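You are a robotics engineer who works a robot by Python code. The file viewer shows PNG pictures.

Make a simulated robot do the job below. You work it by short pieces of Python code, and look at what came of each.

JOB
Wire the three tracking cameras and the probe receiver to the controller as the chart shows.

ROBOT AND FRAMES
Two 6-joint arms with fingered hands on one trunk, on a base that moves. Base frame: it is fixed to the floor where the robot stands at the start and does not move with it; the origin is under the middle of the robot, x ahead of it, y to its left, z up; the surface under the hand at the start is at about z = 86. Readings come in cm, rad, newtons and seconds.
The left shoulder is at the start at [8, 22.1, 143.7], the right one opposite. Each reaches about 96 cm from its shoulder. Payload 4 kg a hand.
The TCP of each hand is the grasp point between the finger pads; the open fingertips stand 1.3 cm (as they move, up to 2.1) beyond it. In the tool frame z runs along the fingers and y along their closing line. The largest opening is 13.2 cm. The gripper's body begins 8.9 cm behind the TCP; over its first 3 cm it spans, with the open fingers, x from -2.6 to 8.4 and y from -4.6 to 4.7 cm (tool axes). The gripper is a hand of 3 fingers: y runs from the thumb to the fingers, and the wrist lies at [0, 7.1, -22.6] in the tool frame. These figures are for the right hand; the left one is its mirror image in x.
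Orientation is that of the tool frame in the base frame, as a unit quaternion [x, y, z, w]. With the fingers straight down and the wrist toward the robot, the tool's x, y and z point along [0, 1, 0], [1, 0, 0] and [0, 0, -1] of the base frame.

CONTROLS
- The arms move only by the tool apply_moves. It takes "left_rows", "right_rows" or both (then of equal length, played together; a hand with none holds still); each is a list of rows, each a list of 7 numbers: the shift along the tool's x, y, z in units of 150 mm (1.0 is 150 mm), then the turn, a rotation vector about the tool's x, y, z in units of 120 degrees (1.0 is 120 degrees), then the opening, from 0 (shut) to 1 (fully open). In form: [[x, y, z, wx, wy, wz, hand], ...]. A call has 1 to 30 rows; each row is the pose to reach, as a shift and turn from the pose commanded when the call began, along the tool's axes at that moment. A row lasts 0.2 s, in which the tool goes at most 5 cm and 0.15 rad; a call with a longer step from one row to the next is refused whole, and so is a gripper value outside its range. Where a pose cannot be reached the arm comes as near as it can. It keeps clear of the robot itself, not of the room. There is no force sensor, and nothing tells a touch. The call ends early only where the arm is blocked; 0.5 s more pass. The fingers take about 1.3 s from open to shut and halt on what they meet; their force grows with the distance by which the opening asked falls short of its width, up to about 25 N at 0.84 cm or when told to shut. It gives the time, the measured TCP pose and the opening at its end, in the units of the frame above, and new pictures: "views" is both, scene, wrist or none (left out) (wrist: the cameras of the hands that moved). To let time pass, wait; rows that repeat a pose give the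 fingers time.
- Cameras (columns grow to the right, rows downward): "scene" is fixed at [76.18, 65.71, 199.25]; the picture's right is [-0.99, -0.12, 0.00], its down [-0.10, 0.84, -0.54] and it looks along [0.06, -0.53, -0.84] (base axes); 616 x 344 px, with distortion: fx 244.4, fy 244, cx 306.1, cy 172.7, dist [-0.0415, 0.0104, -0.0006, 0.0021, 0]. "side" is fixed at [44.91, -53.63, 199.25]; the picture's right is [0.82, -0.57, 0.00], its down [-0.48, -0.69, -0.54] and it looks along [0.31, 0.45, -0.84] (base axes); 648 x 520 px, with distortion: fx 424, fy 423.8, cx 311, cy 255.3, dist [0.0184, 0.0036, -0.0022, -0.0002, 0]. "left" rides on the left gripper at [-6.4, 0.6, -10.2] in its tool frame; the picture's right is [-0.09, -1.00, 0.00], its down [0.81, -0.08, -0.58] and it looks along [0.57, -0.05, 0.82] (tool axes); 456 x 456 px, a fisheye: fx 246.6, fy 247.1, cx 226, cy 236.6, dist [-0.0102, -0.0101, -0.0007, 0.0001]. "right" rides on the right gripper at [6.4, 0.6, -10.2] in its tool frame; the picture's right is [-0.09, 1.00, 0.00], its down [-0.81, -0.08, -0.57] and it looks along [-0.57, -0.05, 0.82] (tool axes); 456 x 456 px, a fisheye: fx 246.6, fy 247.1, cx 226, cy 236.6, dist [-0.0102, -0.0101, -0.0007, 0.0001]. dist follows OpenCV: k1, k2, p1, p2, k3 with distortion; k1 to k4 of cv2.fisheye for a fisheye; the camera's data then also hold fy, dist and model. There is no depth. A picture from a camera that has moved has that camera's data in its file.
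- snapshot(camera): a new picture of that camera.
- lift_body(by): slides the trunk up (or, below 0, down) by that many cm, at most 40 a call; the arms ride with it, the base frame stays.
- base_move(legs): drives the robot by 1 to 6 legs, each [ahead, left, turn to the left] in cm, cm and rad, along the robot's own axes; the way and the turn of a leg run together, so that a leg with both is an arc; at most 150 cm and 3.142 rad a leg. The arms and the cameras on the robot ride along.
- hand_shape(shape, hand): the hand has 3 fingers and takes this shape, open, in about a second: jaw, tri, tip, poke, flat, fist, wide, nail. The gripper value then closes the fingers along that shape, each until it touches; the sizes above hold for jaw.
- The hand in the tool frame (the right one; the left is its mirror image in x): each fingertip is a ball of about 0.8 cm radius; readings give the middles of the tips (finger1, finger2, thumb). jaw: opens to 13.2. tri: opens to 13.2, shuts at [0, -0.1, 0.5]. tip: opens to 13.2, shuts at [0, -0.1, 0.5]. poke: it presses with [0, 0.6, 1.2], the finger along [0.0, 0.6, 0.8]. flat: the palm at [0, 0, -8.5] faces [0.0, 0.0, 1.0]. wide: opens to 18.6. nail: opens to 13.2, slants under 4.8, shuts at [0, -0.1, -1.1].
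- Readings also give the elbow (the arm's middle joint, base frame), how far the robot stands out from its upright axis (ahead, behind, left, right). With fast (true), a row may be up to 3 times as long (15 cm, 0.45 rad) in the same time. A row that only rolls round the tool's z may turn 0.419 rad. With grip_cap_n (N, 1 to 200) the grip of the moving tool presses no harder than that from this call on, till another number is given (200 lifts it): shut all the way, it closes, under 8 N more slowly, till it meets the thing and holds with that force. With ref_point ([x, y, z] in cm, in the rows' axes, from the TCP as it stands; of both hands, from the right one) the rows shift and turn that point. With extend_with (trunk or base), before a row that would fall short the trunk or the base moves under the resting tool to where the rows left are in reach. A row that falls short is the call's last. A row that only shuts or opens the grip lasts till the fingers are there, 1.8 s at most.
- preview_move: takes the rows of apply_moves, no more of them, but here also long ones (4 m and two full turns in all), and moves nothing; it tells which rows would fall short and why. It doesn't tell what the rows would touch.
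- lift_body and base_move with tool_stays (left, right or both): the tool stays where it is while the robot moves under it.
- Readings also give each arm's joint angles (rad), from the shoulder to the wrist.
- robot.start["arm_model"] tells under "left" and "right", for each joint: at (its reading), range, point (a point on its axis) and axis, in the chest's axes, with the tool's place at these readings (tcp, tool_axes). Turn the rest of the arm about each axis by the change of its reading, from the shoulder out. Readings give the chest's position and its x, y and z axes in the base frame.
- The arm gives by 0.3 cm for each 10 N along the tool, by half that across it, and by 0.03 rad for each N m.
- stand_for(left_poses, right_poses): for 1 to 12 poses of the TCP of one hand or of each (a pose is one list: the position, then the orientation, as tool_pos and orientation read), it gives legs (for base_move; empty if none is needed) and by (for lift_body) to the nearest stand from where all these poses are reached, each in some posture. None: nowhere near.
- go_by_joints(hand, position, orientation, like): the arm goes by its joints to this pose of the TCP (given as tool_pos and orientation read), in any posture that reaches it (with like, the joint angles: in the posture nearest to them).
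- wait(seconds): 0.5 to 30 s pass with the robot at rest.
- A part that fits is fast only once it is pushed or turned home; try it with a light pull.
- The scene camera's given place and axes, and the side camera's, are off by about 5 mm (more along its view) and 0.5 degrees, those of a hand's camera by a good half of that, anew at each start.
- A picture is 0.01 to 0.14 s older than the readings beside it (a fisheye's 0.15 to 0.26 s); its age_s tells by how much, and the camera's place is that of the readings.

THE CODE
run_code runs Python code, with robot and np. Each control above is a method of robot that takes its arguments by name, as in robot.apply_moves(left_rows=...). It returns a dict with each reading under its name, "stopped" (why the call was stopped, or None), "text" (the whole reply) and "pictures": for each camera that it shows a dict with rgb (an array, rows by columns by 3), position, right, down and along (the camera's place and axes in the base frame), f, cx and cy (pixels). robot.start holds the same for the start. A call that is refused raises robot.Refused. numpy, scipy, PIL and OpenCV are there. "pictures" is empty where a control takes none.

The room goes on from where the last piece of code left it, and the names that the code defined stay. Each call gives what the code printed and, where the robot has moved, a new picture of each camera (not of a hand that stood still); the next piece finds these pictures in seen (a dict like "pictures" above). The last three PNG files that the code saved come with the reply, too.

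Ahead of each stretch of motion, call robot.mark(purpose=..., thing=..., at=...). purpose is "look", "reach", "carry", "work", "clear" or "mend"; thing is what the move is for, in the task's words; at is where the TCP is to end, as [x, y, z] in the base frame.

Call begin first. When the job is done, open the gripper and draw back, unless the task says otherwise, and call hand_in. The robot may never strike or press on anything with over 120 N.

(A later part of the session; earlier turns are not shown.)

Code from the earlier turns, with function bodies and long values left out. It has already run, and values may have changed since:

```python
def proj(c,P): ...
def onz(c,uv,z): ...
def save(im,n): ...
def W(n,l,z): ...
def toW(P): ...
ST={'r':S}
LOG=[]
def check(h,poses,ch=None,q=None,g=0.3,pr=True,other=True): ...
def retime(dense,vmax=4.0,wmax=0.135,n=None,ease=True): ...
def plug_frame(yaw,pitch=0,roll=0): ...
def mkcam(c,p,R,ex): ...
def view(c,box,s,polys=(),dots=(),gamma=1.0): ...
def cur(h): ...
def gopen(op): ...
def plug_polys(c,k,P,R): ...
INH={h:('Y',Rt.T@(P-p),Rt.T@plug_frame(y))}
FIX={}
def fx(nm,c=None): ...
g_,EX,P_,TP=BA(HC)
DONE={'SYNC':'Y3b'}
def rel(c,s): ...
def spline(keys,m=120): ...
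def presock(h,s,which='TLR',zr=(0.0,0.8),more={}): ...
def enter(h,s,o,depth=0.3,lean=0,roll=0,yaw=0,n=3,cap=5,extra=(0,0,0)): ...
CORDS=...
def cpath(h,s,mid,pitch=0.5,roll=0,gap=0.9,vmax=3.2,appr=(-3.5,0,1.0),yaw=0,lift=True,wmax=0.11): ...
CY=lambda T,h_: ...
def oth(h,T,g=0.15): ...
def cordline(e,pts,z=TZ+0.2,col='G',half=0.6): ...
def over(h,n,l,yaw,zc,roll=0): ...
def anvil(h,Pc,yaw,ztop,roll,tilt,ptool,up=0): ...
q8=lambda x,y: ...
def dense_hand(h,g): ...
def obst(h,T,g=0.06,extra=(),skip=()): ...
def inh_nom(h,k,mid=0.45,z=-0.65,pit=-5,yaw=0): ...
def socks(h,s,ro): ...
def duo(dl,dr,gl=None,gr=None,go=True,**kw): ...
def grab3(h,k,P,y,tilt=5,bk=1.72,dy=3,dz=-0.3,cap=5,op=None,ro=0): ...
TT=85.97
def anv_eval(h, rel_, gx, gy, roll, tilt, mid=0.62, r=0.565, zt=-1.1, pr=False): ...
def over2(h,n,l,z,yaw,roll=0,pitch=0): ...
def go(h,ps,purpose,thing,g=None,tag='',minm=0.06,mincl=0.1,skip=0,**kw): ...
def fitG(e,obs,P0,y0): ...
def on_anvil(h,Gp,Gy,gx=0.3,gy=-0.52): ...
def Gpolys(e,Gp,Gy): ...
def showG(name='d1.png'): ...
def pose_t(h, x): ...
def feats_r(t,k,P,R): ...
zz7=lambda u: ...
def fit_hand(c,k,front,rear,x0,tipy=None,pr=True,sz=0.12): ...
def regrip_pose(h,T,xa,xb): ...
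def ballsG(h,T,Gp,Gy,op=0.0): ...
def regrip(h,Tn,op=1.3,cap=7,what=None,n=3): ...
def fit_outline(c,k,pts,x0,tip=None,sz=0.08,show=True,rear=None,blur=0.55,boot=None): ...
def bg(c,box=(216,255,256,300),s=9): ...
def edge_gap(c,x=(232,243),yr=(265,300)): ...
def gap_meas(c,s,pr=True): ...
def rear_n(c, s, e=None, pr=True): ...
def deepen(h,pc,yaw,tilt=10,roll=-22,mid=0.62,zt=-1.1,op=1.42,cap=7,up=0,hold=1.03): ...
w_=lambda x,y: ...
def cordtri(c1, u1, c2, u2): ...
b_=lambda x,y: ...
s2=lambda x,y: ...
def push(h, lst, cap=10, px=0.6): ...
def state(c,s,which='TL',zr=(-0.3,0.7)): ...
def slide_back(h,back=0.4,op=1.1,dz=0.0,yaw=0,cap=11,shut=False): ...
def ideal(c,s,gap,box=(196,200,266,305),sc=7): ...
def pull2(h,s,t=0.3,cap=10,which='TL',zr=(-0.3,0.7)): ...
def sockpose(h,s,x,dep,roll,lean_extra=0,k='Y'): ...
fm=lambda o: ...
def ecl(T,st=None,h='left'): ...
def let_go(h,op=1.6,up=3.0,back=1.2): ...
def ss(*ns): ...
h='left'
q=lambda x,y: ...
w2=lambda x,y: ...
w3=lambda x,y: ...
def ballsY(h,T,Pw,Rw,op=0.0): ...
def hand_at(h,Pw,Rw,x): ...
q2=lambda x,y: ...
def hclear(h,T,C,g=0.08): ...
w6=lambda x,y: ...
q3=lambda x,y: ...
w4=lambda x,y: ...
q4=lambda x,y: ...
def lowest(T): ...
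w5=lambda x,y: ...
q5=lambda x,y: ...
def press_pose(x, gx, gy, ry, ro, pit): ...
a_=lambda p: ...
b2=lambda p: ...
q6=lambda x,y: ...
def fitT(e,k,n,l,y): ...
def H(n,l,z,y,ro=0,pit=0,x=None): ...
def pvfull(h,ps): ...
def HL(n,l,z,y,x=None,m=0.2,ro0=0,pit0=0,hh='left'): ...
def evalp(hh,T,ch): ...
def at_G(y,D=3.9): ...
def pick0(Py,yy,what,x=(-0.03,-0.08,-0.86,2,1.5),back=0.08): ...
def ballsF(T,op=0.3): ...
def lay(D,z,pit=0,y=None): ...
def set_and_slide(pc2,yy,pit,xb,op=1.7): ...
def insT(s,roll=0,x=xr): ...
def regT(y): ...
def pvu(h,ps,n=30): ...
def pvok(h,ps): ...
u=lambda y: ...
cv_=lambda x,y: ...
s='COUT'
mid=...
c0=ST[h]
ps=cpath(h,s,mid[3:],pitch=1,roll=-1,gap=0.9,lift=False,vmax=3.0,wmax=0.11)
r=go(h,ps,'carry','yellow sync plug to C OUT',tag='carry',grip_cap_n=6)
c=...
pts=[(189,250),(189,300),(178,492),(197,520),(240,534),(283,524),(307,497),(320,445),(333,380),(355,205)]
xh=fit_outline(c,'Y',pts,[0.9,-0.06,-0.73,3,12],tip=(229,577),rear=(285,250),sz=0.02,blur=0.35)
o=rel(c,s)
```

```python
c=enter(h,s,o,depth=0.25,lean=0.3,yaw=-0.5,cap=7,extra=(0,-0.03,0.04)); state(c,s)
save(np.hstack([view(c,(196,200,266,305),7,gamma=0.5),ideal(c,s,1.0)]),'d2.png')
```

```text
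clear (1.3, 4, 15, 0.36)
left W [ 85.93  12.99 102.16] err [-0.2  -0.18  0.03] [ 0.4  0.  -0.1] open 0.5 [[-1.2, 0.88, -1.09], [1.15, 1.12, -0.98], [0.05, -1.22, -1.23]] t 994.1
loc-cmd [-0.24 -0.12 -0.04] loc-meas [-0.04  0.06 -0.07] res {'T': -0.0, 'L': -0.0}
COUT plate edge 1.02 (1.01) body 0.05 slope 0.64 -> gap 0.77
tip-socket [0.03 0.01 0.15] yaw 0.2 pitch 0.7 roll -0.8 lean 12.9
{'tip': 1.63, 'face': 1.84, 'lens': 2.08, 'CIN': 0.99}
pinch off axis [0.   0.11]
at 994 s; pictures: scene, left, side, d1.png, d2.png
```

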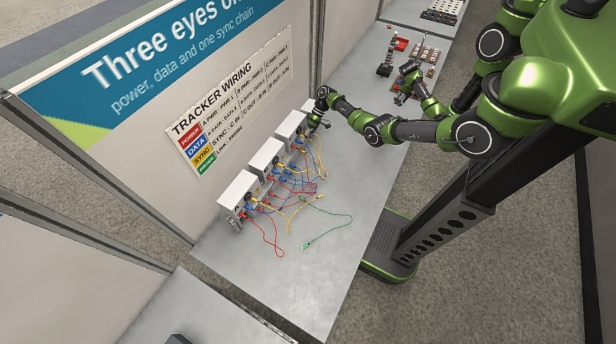

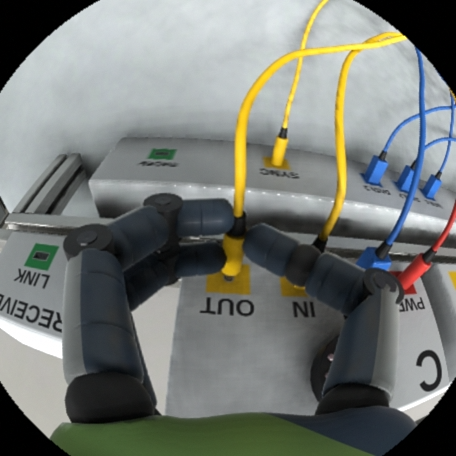

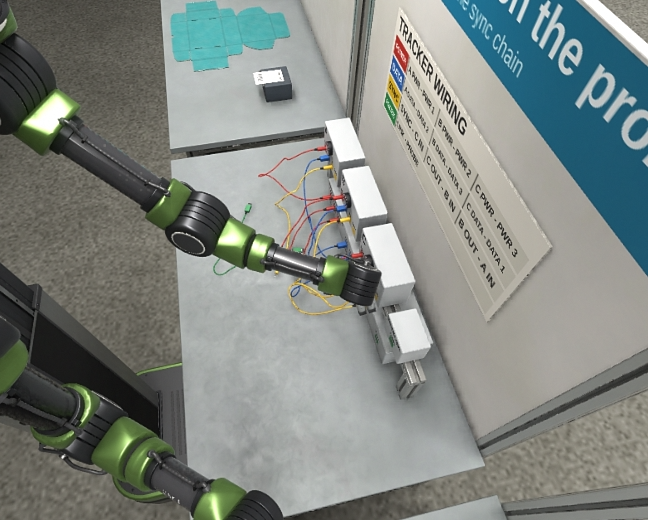

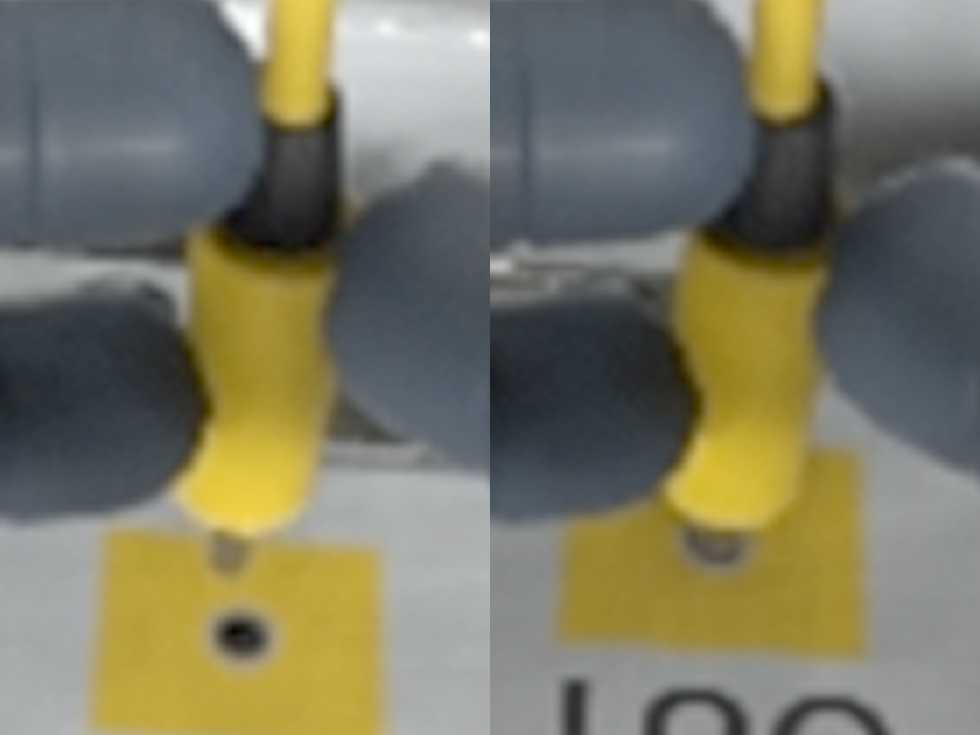

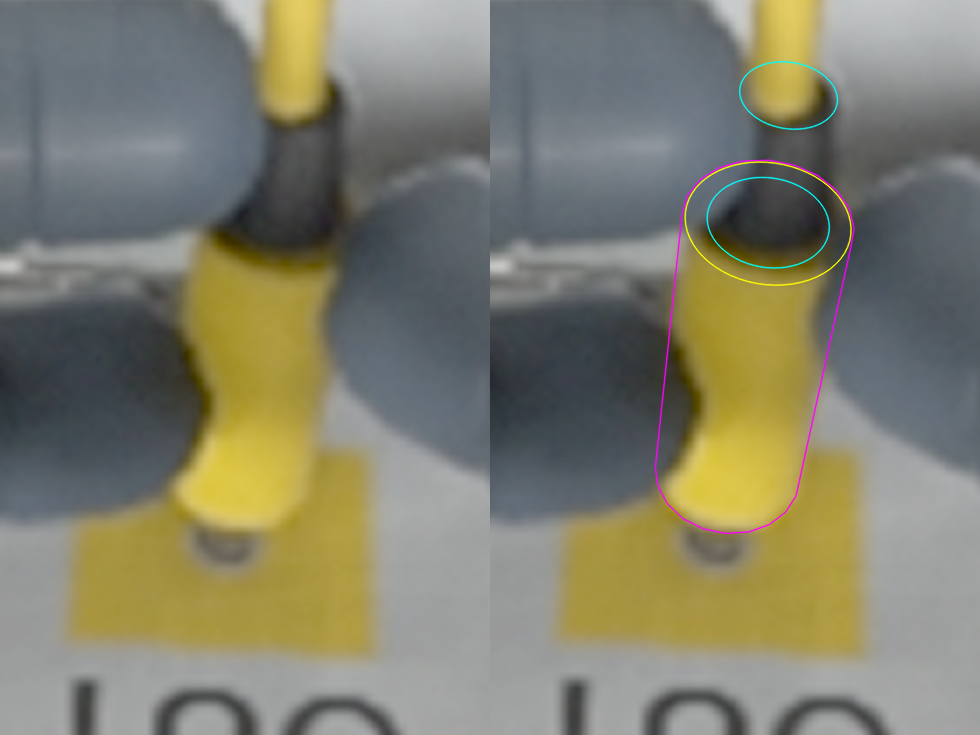

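```python
robot.mark(purpose='work',thing='yellow sync plug into C OUT',at=(cur(h)[0]+W(1.0,0,0.03)).tolist())
c=push(h,[((0.40,0.0,-0.02),0.3,2),((0.55,0,0.05),0.6,3)],cap=10); state(c,s,zr=(0.3,0.8))
save(np.hstack([view(c,(196,200,266,305),7,gamma=0.5),ideal(c,s,0.3)]),'d2.png')
```

```text
left W [ 86.65  13.14 102.17] err [-0.45 -0.03  0.01] [ 0.1 -0.2 -0.2] open 0.52 [[-1.2, 0.88, -1.09], [1.24, 1.17, -1.13], [0.01, -1.13, -1.38]] t 995.6
loc-cmd [-0.53 -0.17 -0.09] loc-meas [-0.08 -0.14 -0.1 ] res {'T': 0.0, 'L': 0.0}
COUT plate edge 1.02 (1.01) body 0.23 slope 0.65 -> gap 0.47
tip-socket [ 0.7  -0.04  0.19] yaw 0.1 pitch 1.7 roll -1.1 lean 14.0
{'tip': 0.97, 'face': 1.24, 'lens': 1.48, 'CIN': 0.66}
pinch off axis [-0.05  0.1 ]
at 996 s; pictures: scene, left, side, d1.png, d2.png
```

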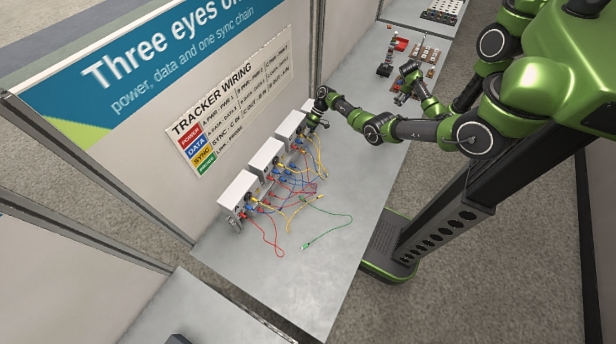

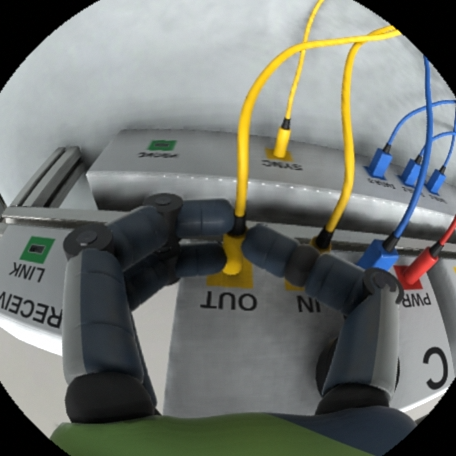

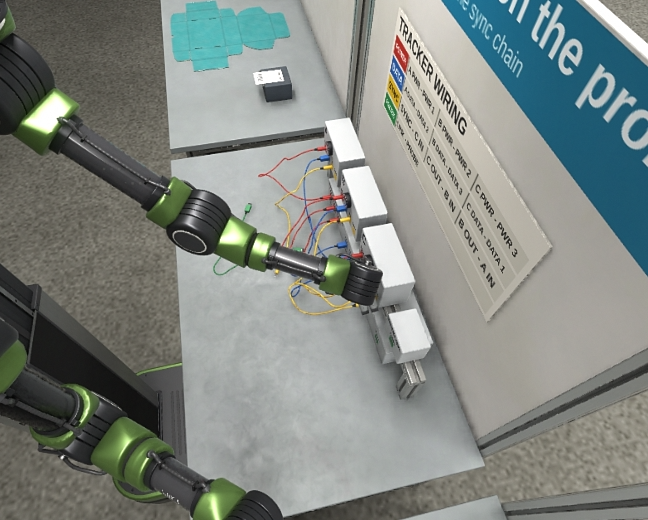

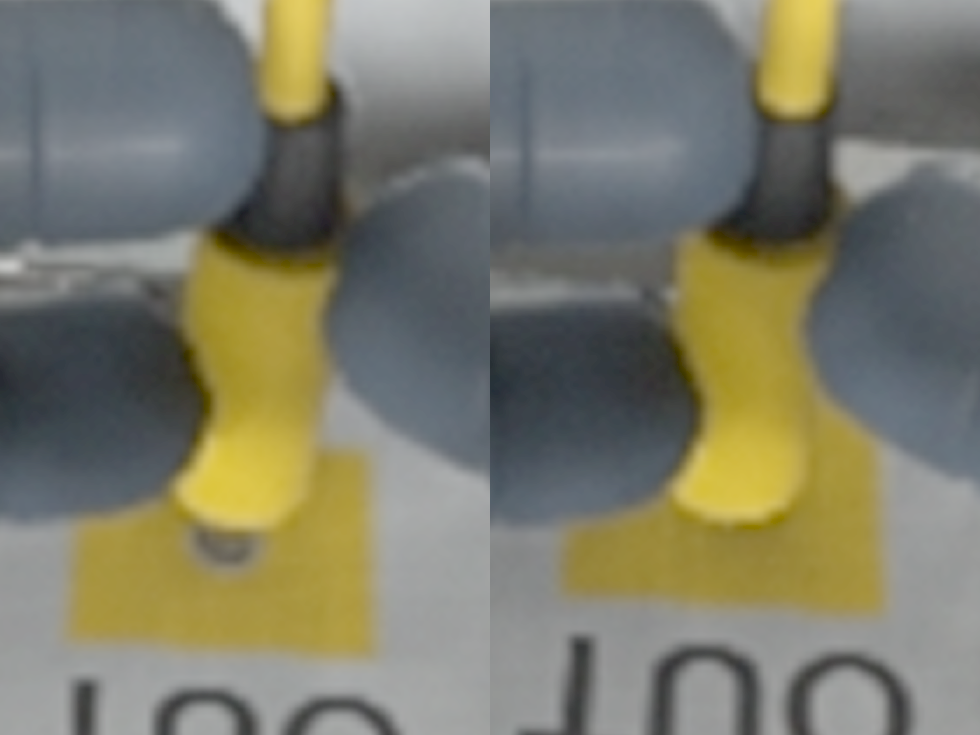

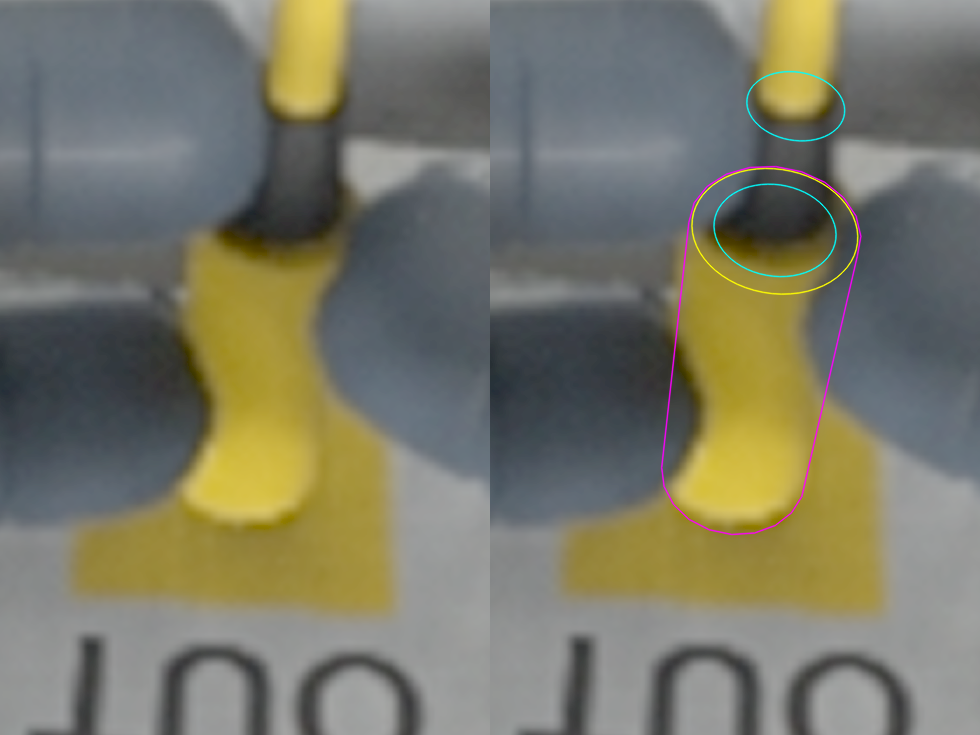

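```python
c=push(h,[((0.66,0.04,0.05),0.3,4)],cap=10); state(c,s,zr=(0.55,0.85))
save(np.hstack([view(c,(196,200,266,305),7,gamma=0.5),ideal(c,s,0.0)]),'d2.png')
```

```text
left W [ 87.23  13.06 102.21] err [-0.53 -0.15  0.01] [ 0.2  0.1 -0.3] open 0.52 [[-1.2, 0.88, -1.09], [1.19, 1.15, -0.97], [0.01, -1.13, -1.38]] t 996.9
loc-cmd [-0.66 -0.18 -0.13] loc-meas [-0.13 -0.03 -0.14] res {'T': 0.01, 'L': -0.0}
COUT plate edge 1.03 (1.01) body 0.54 slope 0.68 -> gap 0.02
tip-socket [ 1.23 -0.01  0.2 ] yaw 0.0 pitch 1.8 roll -1.0 lean 14.0
{'tip': 0.44, 'face': 0.74, 'lens': 0.94, 'CIN': 0.56}
pinch off axis [-0.01  0.1 ]
at 997 s; pictures: scene, left, side, d1.png, d2.png
```

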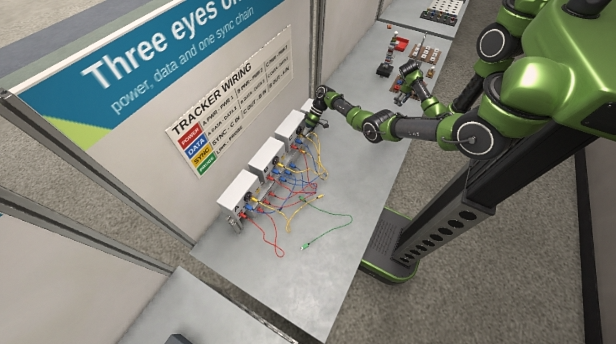

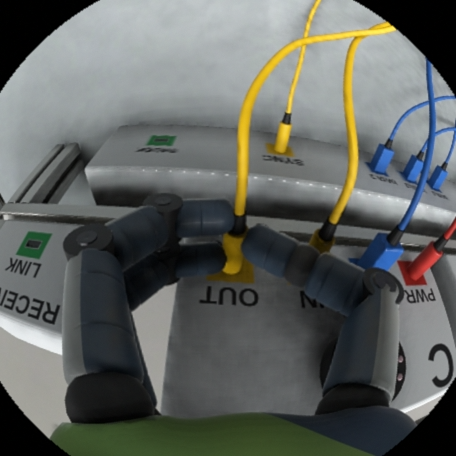

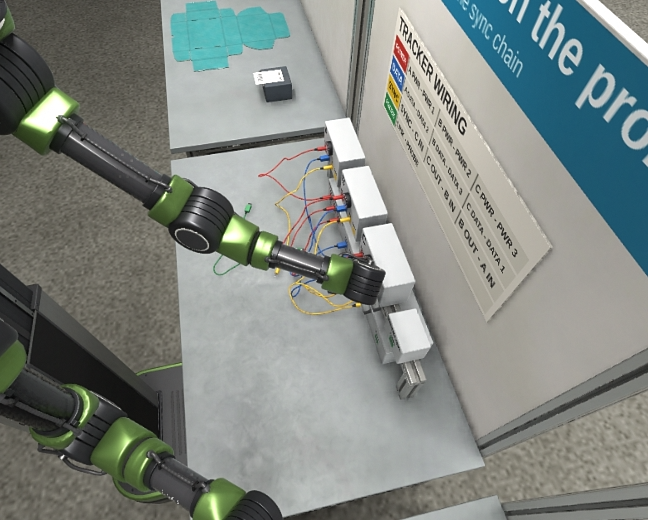

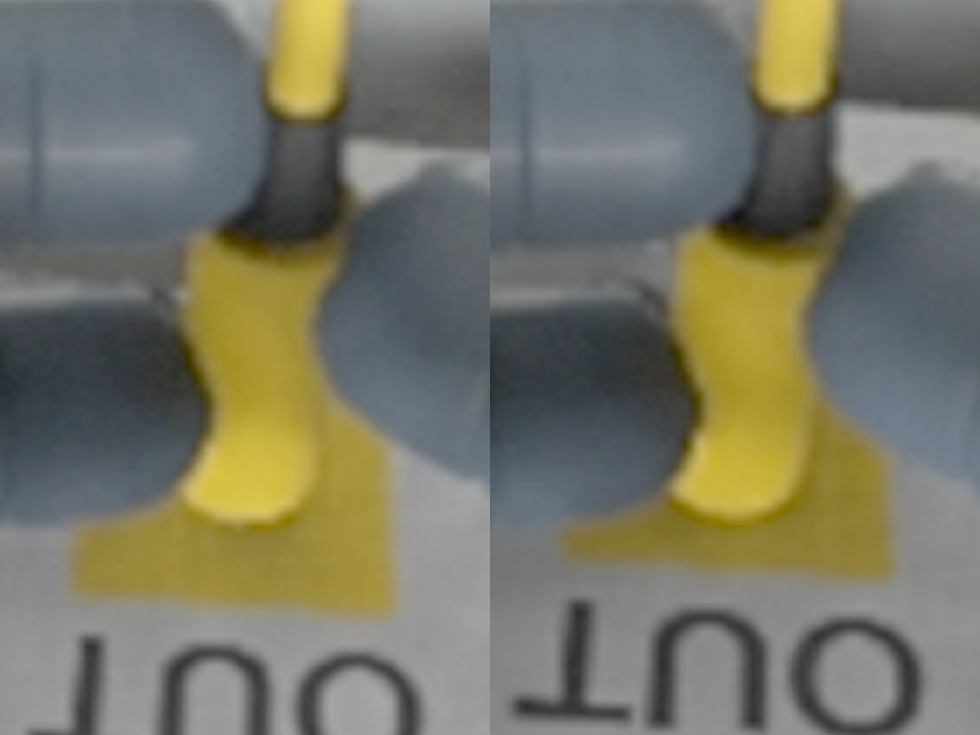

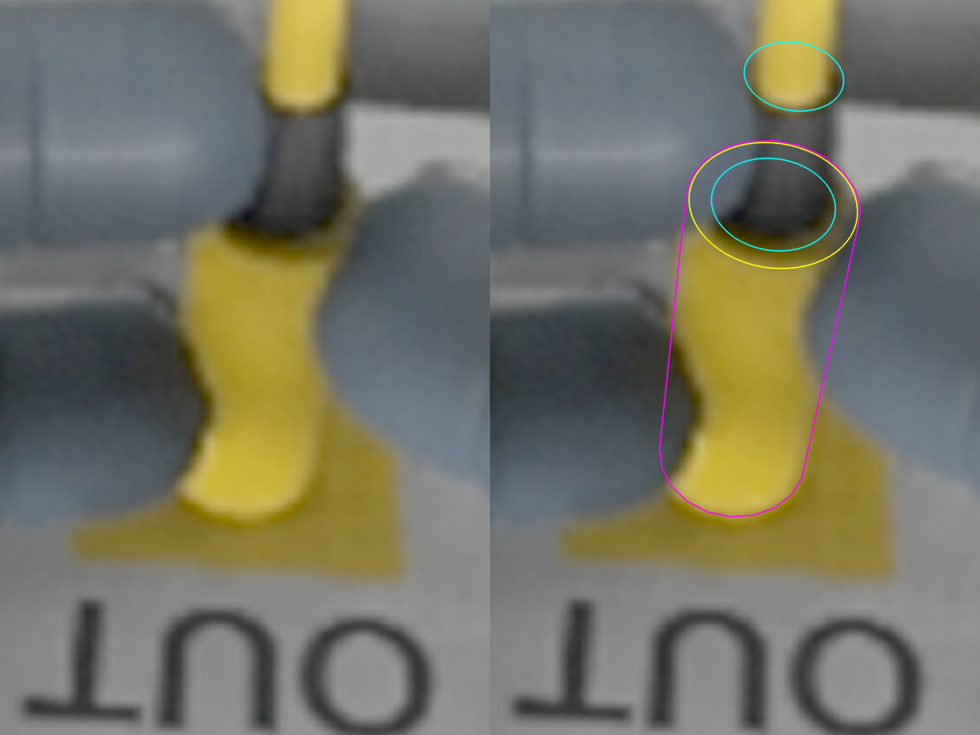

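```python
c=push(h,[((0.17,0,0.0),0.0,3)],cap=10); state(c,s,which='TL',zr=(0.55,0.85))
```

```text
left W [ 87.37  13.12 102.11] err [-0.56 -0.09 -0.1 ] [ 0.1  0.1 -0.3] open 0.52 [[-1.2, 0.88, -1.09], [1.12, 1.09, -0.98], [0.01, -1.13, -1.38]] t 997.6
loc-cmd [-0.64 -0.16 -0.2 ] loc-meas [-0.08 -0.07 -0.1 ] res {'T': 0.0, 'L': 0.0}
COUT plate edge 1.01 (1.01) body 0.56 slope 0.69 -> gap -0.04
tip-socket [1.42 0.01 0.13] yaw 0.0 pitch 1.8 roll -1.0 lean 14.0
{'tip': 0.25, 'face': 0.56, 'lens': 0.75, 'CIN': 0.49}
pinch off axis [0.01 0.04]
at 998 s; pictures: scene, side, d1.png
```

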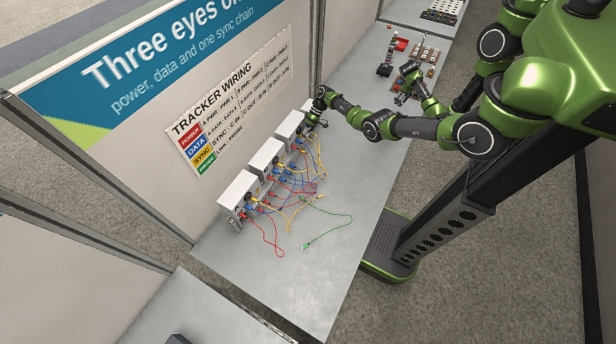

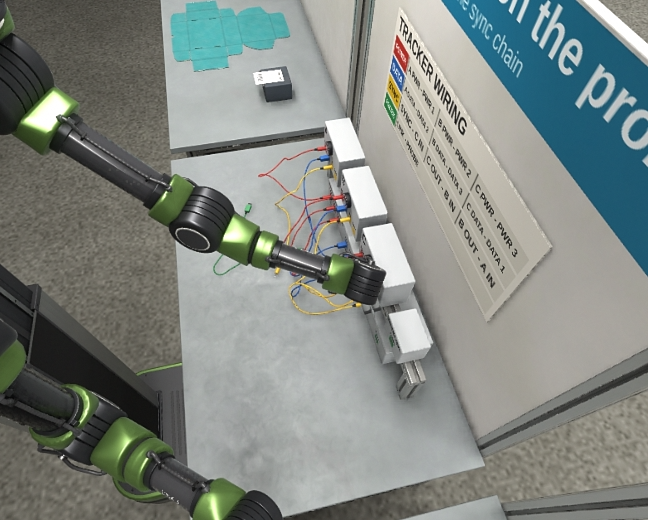

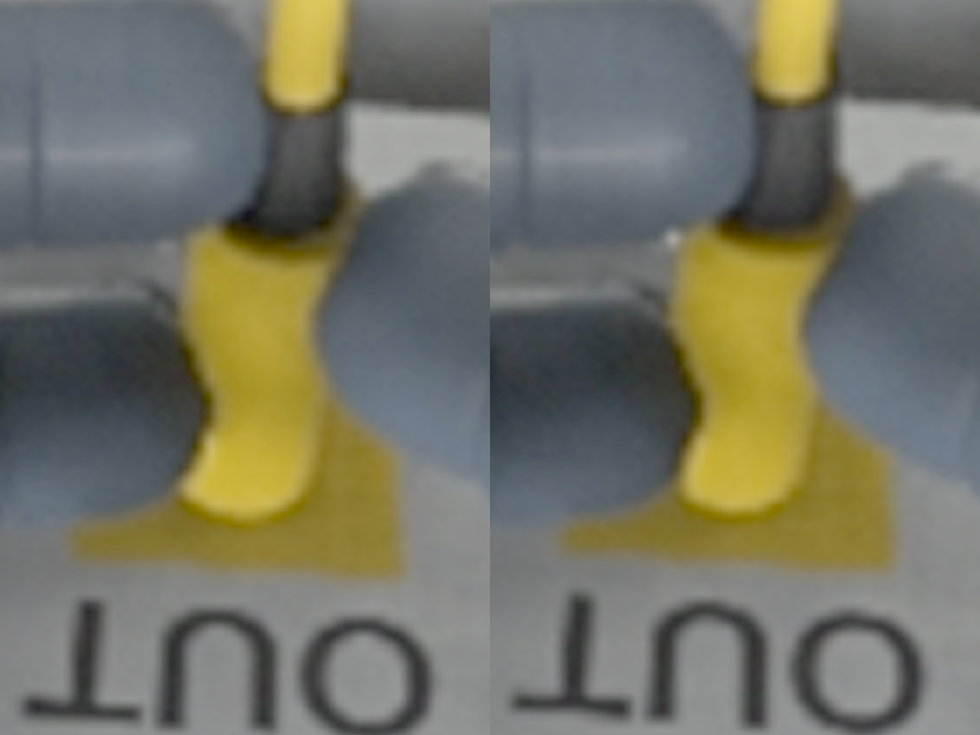

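```python
c=pull2(h,s,t=0.33,zr=(0.55,0.85))
```

```text
left W [ 87.15  13.09 102.17] err [ 0.14 -0.03  0.13] [ 0.1 -0.2 -0.1] open 0.51 [[-1.2, 0.88, -1.09], [1.2, 1.11, -0.86], [0.01, -1.13, -1.38]] t 998.7
loc-cmd [ 0.11 -0.08  0.06] loc-meas [-0.03 -0.04 -0.06] res {'T': -0.0, 'L': -0.0}
COUT plate edge 1.01 (1.01) body 0.55 slope 0.68 -> gap -0.03
at 999 s; pictures: scene, side, d1.png
```

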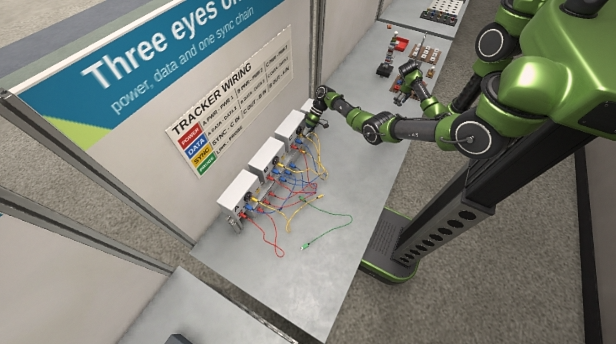

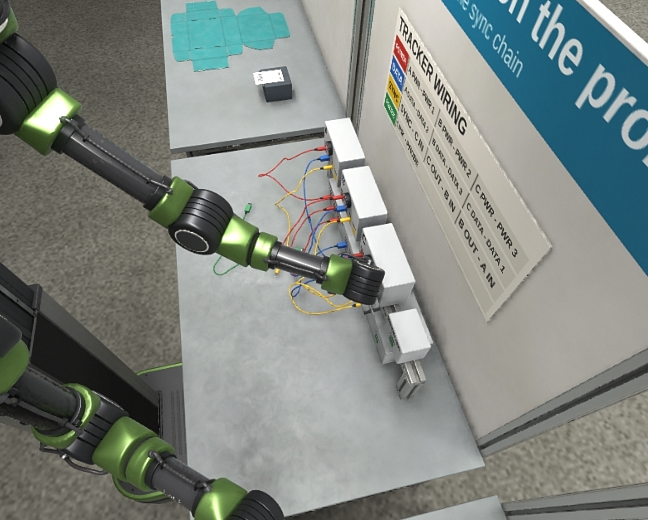

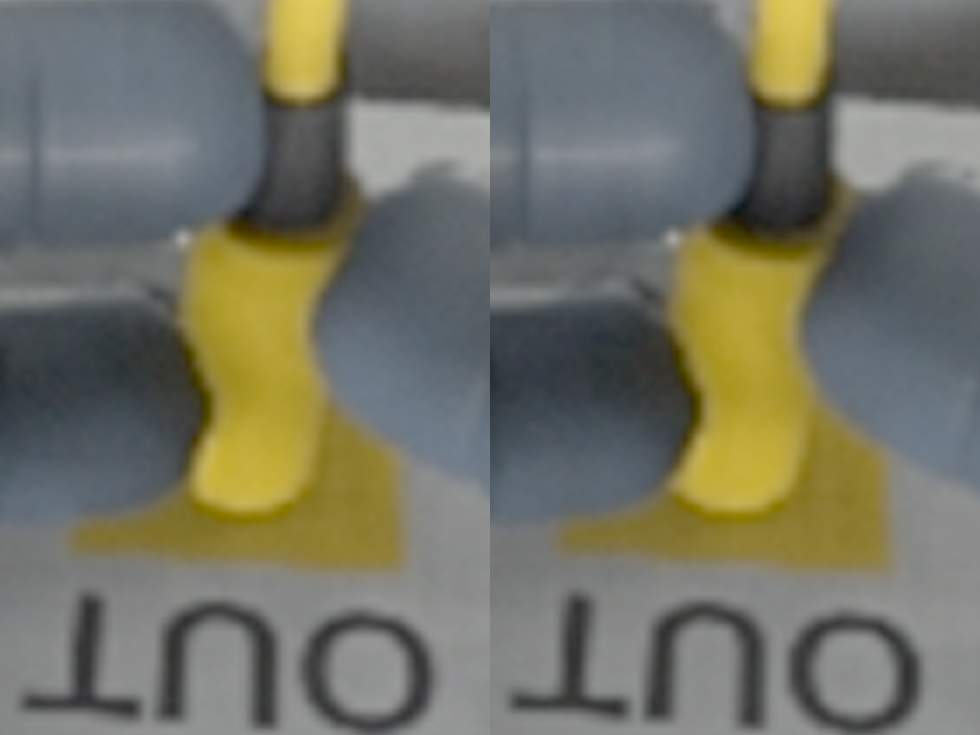

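```python
DONE[s]='Y1b'
print(FIX)
cs=robot.snapshot(camera='scene')['pictures']['scene']; cd_=robot.snapshot(camera='side')['pictures']['side']
save(view(cs,(240,120,370,270),7),'d1.png'); save(view(cd_,(230,190,380,330),6),'d2.png')
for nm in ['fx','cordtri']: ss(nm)
```

```text
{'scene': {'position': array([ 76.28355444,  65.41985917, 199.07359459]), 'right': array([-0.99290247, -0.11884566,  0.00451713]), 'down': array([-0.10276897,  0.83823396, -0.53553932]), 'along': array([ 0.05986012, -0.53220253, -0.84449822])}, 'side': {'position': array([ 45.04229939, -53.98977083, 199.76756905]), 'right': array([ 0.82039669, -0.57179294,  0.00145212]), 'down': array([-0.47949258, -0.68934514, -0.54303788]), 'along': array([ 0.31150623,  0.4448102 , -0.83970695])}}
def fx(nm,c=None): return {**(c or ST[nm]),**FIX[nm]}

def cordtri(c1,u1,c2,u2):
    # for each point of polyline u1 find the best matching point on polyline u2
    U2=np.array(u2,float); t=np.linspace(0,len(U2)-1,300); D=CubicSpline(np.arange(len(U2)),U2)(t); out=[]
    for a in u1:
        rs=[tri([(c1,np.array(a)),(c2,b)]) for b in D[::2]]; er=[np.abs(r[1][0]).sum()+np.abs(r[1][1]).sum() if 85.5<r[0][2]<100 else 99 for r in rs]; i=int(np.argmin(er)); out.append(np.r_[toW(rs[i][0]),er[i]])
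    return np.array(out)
at 999 s; pictures: d1.png, d2.png
```

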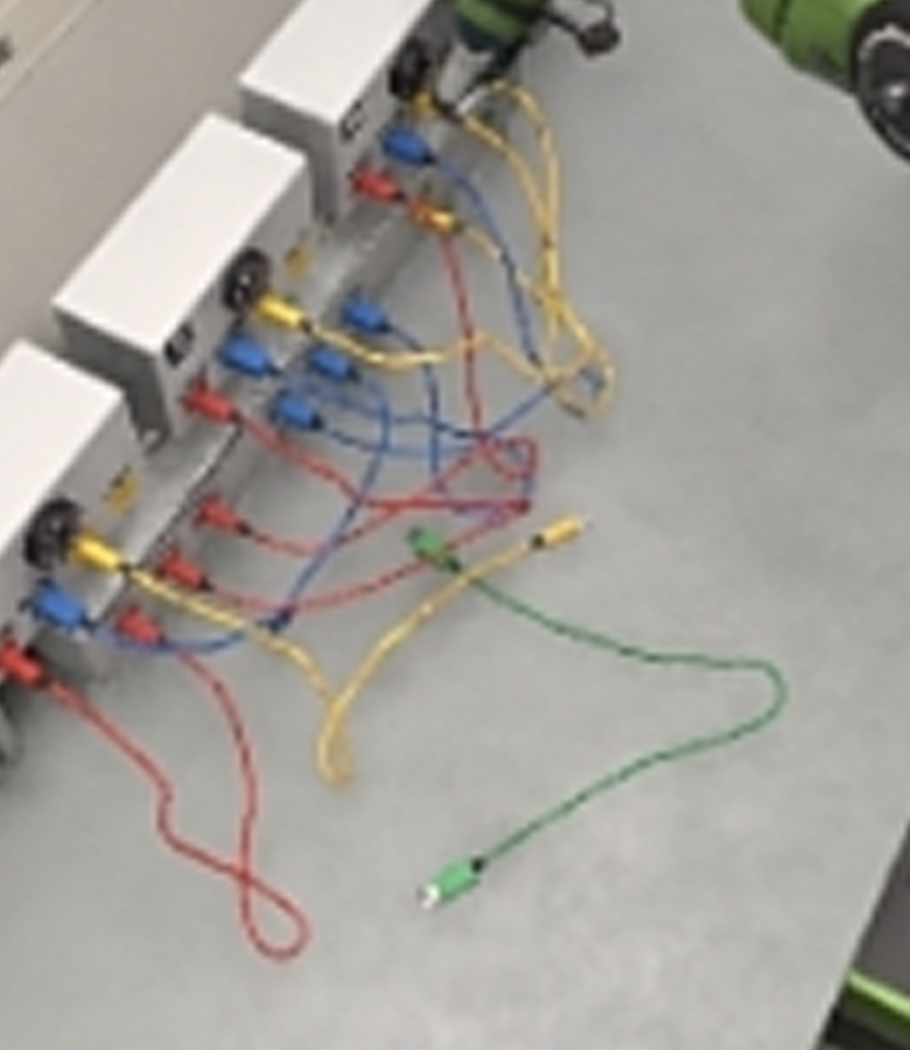

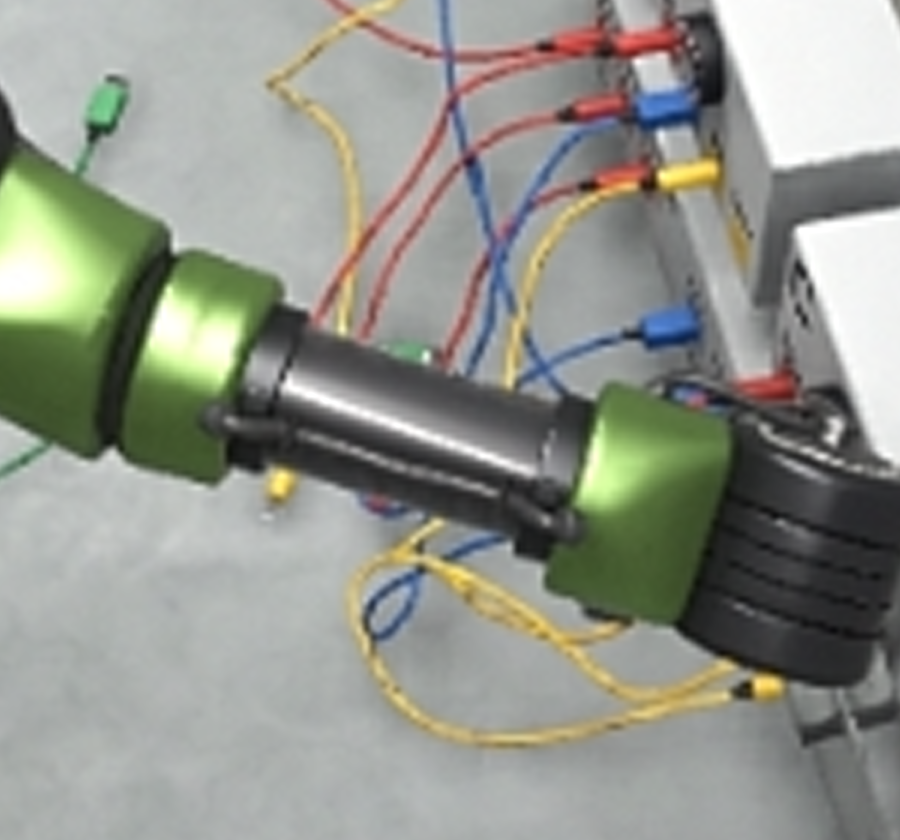

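```python
sc=fx('scene',cs); sd=fx('side',cd_)
S7=lambda x,y:np.array([240+x/7,120+y/7]); D6=lambda x,y:np.array([230+x/6,190+y/6])
print('Y2a',toW(onz(sc,S7(560,532),TT+0.55)),toW(onz(sc,S7(538,542),TT+0.55)),toW(onz(sc,S7(583,522),TT+0.55)),'side',toW(onz(sd,D6(268,517),TT+0.55)))
print('Ga',toW(onz(sc,S7(455,880),TT+0.6)),toW(onz(sd,D6(107,107),TT+0.6)))
pl=[]; pl2=[]
for k,C_ in CORDS.items():
    pl+=[(proj(sc,C_),(0,255,255))]; pl2+=[(proj(sd,C_),(0,255,255))]
save(view(cs,(240,120,370,270),7,dots=[(p[::3],c_) for p,c_ in pl]),'d1.png')
T=H(66.7,36,0.55,240,-2)
for k,C_ in CORDS.items(): print(k,hclear(h,T,C_,g=gopen(1.8)),end='; ')
```

```text
Y2a [66.87406585 35.83800439 86.52      ] [67.90183936 37.35455737 86.52      ] [65.77454226 34.27486707 86.52      ] side [65.64583732 33.56797881 86.52      ]
Ga [61.07994711 61.97699202 86.57      ] [61.33269125 62.15109748 86.57      ]
B1 0.0; B2 1.3; B3 9.0; R2 1.0; R1 19.6; Y2 3.6; R3 1.5; Y1 0.4;
at 999 s; pictures: d1.png
```

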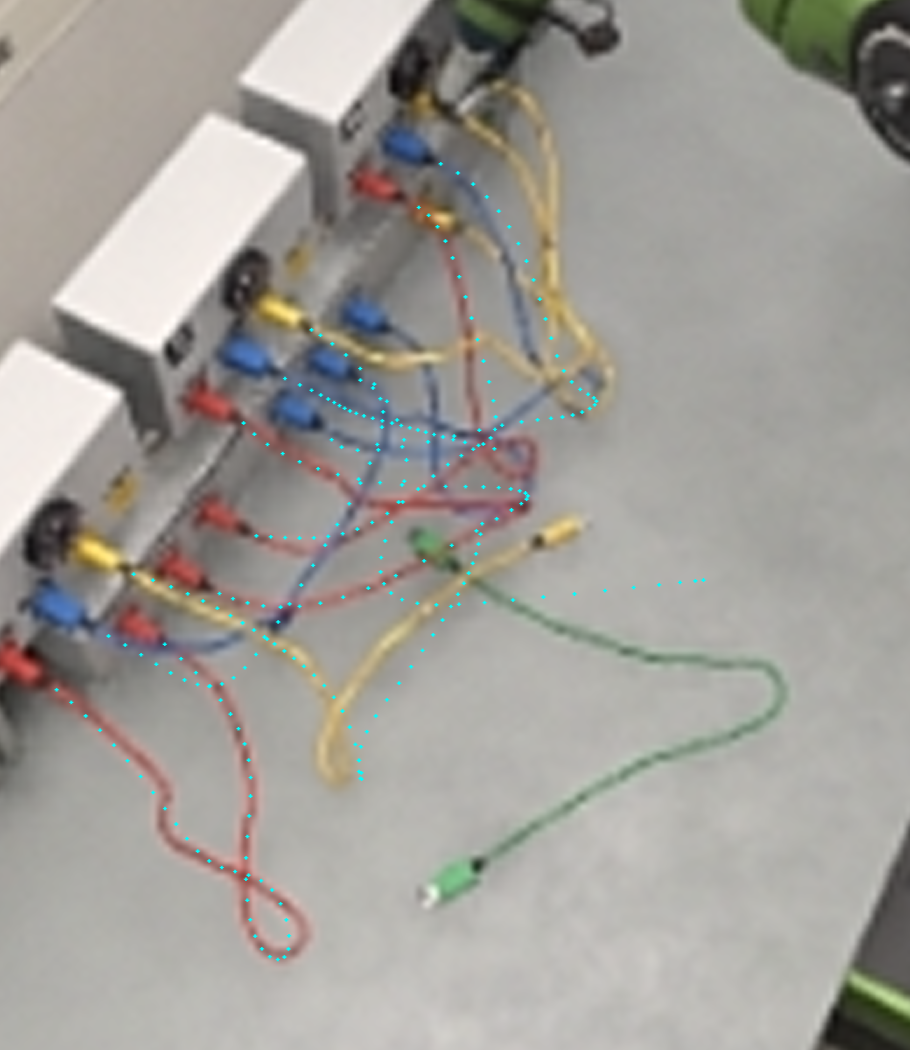

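```python
def nearest(T,g,keys=('B1','B2','B3','R1','R2','R3')):
    P,r_,ix=dense_hand(h,g); P=P@T[1].T+T[0]
    for k in keys:
        D_=np.linalg.norm(P[:,None]-CORDS[k][None],axis=2)-r_[:,None]-0.2; i,j=np.unravel_index(D_.argmin(),D_.shape)
        print(k,round(D_.min(),1),'hand',ix[i].round(1),toW(P[i]).round(1),r_[i].round(1),'cord',toW(CORDS[k][j]).round(1))
nearest(H(66.9,35.7,0.55,236,-2),gopen(1.8),('B1','B2','R2','R3'))
# the pictures from halfway along the last carry
cm=[x for x in LOG if x['name']=='left' and x.get('tag')=='carry'][-2]; e=mkcam(cm,*cm['tool'],EX[h])
save(view(cm,(130,60,330,300),4,gamma=0.8,dots=[(proj(e,CORDS[k][::2]),col) for k,col in (('B1',(0,255,255)),('R2',(255,0,255)),('R3',(255,255,255)))]),'d1.png')
```

```text
B1 0.3 hand 14.8 [71.8 32.2 89.7] 1.1 cord [73. 33. 89.]
B2 1.0 hand 15.0 [72.1 32.  89.9] 1.1 cord [73.6 30.5 89. ]
R2 1.3 hand 15.2 [71.8 32.3 90.4] 1.1 cord [74.  33.3 91.3]
R3 0.9 hand 20.0 [70.5 41.3 96.3] 2.1 cord [73.1 40.1 94.8]
at 999 s; pictures: d1.png
```

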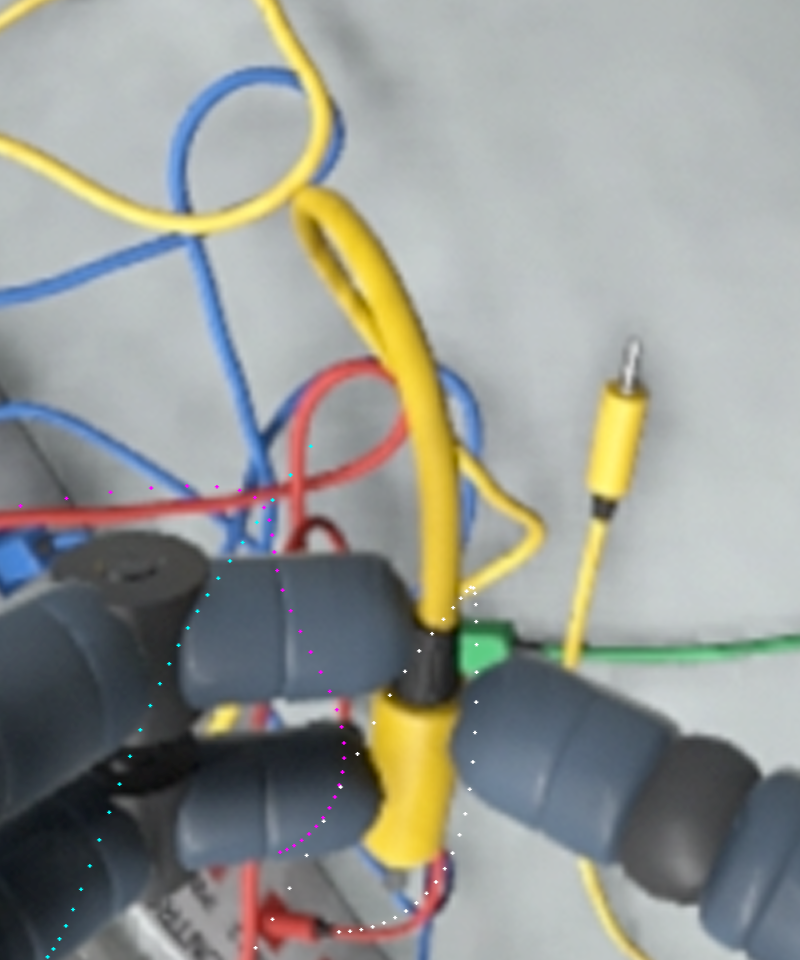

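```python
H4=lambda x,y:np.array([130+x/4,60+y/4])
Rl=cordtri(e,[H4(*p) for p in [(300,430),(320,380),(365,364),(400,420),(370,462),(300,487)]],sc,[S7(*p) for p in [(470,455),(490,443),(515,438),(533,450),(532,470),(515,477),(495,465),(482,435)]])
Bl=cordtri(e,[H4(*p) for p in [(270,430),(295,400),(445,373),(470,405),(476,460),(468,530)]],sc,[S7(*p) for p in [(480,440),(500,450),(522,455),(531,475),(522,500),(495,513),(460,512),(438,490)]])
print(Rl.round(1)); print(Bl.round(1))
print('Y2a from hand cam',toW(onz(e,H4(618,443),TT+0.55)),toW(onz(e,H4(632,342),TT+0.55)))
```

```text
[[75.6 33.4 87.1  0. ]
 [72.1 31.7 89.2  0. ]
 [71.2 31.9 88.5  0.1]
 [70.5 33.3 89.1  0. ]
 [72.6 34.4 88.4  0. ]
 [71.5 33.2 92.   0. ]]
[[75.3 32.8 88.3  0.1]
 [75.  32.5 87.3  0.1]
 [70.7 33.3 86.4  0.1]
 [70.6 34.3 86.2  0.1]
 [70.5 35.5 87.2  0. ]
 [71.4 37.2 87.6  0. ]]
Y2a from hand cam [66.90184199 36.07100561 86.52      ] [65.53959897 33.6847608  86.52      ]
at 999 s; pictures: none, as the robot has not moved
```

```python
pre=let_go(h)
keys=[HL(76.5,13,18.3,0,m=0.2,pit0=10),HL(65,16.5,12,15,m=0.2,pit0=8),HL(59,22.5,6.5,60,m=0.2),HL(58,28.5,4.8,122,m=0.2),HL(60.5,33.5,4.2,175,m=0.2),H(64,36.2,3.2,218,-2),H(66.9,35.8,2.1,237,-2)]
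ps=pre+retime(spline([pre[-1]]+keys),3.8,0.135)
C_=np.vstack([CORDS[k] for k in ('B1','B2','B3','R1','R2','R3')]+[np.array([W(*p[:3]) for p in np.vstack([Rl,Bl])]),np.array([W(69,27,88),W(68,24,87),W(69,20,87),W(72,25,92)])])
print([hclear(h,p,C_,g=gopen(1.8)) for p in ps[3::2]], [min(lowest(p).values()) for p in ps[::4]])
d=check(h,ps); pvok(h,ps)
```

```text
left W [ 87.07  13.05 102.09] err [-0.07 -0.08  0.05] [ 0.1 -0.  -0.3] open 1.71  t 1000.1
(76.5, 13, 18.3, 0) roll,pitch (np.int64(-8), np.int64(16)) (0.23, [20.0, 14.0])
(65, 16.5, 12, 15) roll,pitch (np.int64(-16), np.int64(16)) (0.22, [10.0, 20.0])
(59, 22.5, 6.5, 60) roll,pitch (np.int64(-28), np.int64(0)) (0.26, [4.0, 24.0])
(58, 28.5, 4.8, 122) roll,pitch (np.int64(-16), np.int64(-4)) (0.21, [5.0, 22.0])
(60.5, 33.5, 4.2, 175) roll,pitch (np.int64(0), np.int64(0)) (0.33, [9.0, 22.0])
[5.2, 6.6, 9.4, 10.5, 10.1, 9.5, 8.8, 8.7, 8.8, 8.5, 8.2, 8.4, 6.9, 6.0, 6.0, 4.7, 3.8, 2.1, -0.4] [16.51, 18.53, 13.16, 7.47, 5.13, 4.24, 3.92, 3.83, 3.39, 2.73, 1.5]
left {'n': 41, 'marg': np.float64(0.2), 'at': 25, 'jstep': np.float64(0.18), 'clear': (0.7, 4, 15), 'cat': 0, 'other': np.float64(24.3), 'qend': [0.14, -0.06, 1.45, 0.56, -0.97, 2.18]}
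preview: every row is in reach
at 1000 s; pictures: scene, left, side
```

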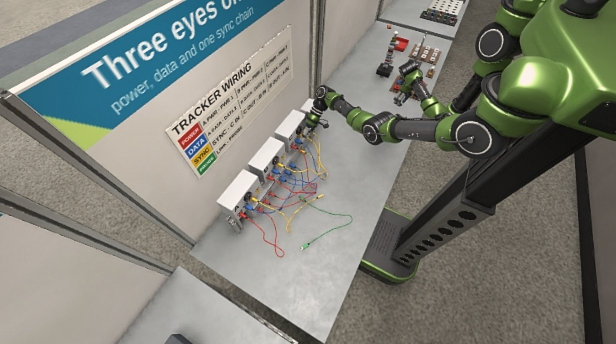

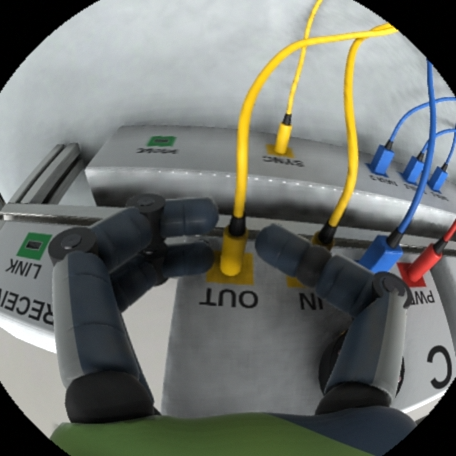

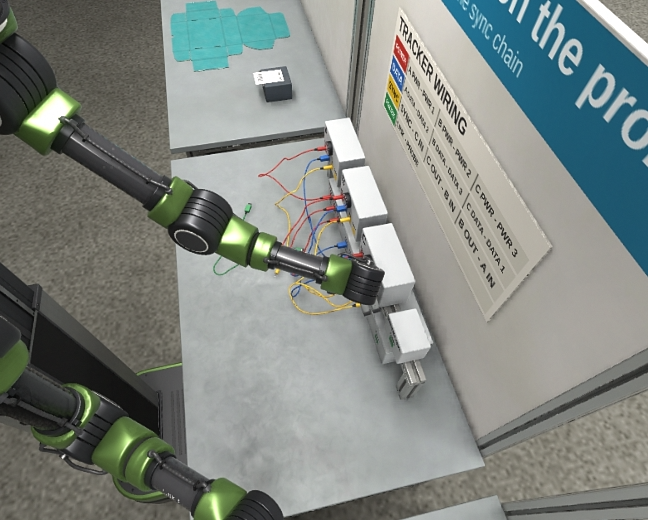

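```python
r=go(h,ps,'reach','yellow sync plug (free end of the A IN cable)',g=gopen(1.8),tag='pre')
if r:
    c=ST[h]; e=mkcam(c,*c['meas'],EX[h]); Py,yy=fitT(e,'Y',66.9,35.9,238)
    save(view(c,(176,170,286,305),6,gamma=0.6,polys=plug_polys(e,'Y',Py,plug_frame(yy))),'d1.png')
```

```text
left {'n': 41, 'marg': np.float64(0.2), 'at': 25, 'jstep': np.float64(0.18), 'clear': (0.6, 1, 0), 'cat': 0, 'other': np.float64(24.3), 'qend': [0.14, -0.06, 1.45, 0.56, -0.97, 2.18]}
preview: every row is in reach
left W [66.97 35.85 87.18] err [ 0.19  0.03 -0.03] [ 0.2  0.1 -0.3] open 1.87  t 1009.8
plug moved by [ 0.06 -0.1 ] yaw 238.1 rms 0.237 1179
Y [66.96 35.8  86.52] 238.1
at 1010 s; pictures: scene, left, side, d1.png
```

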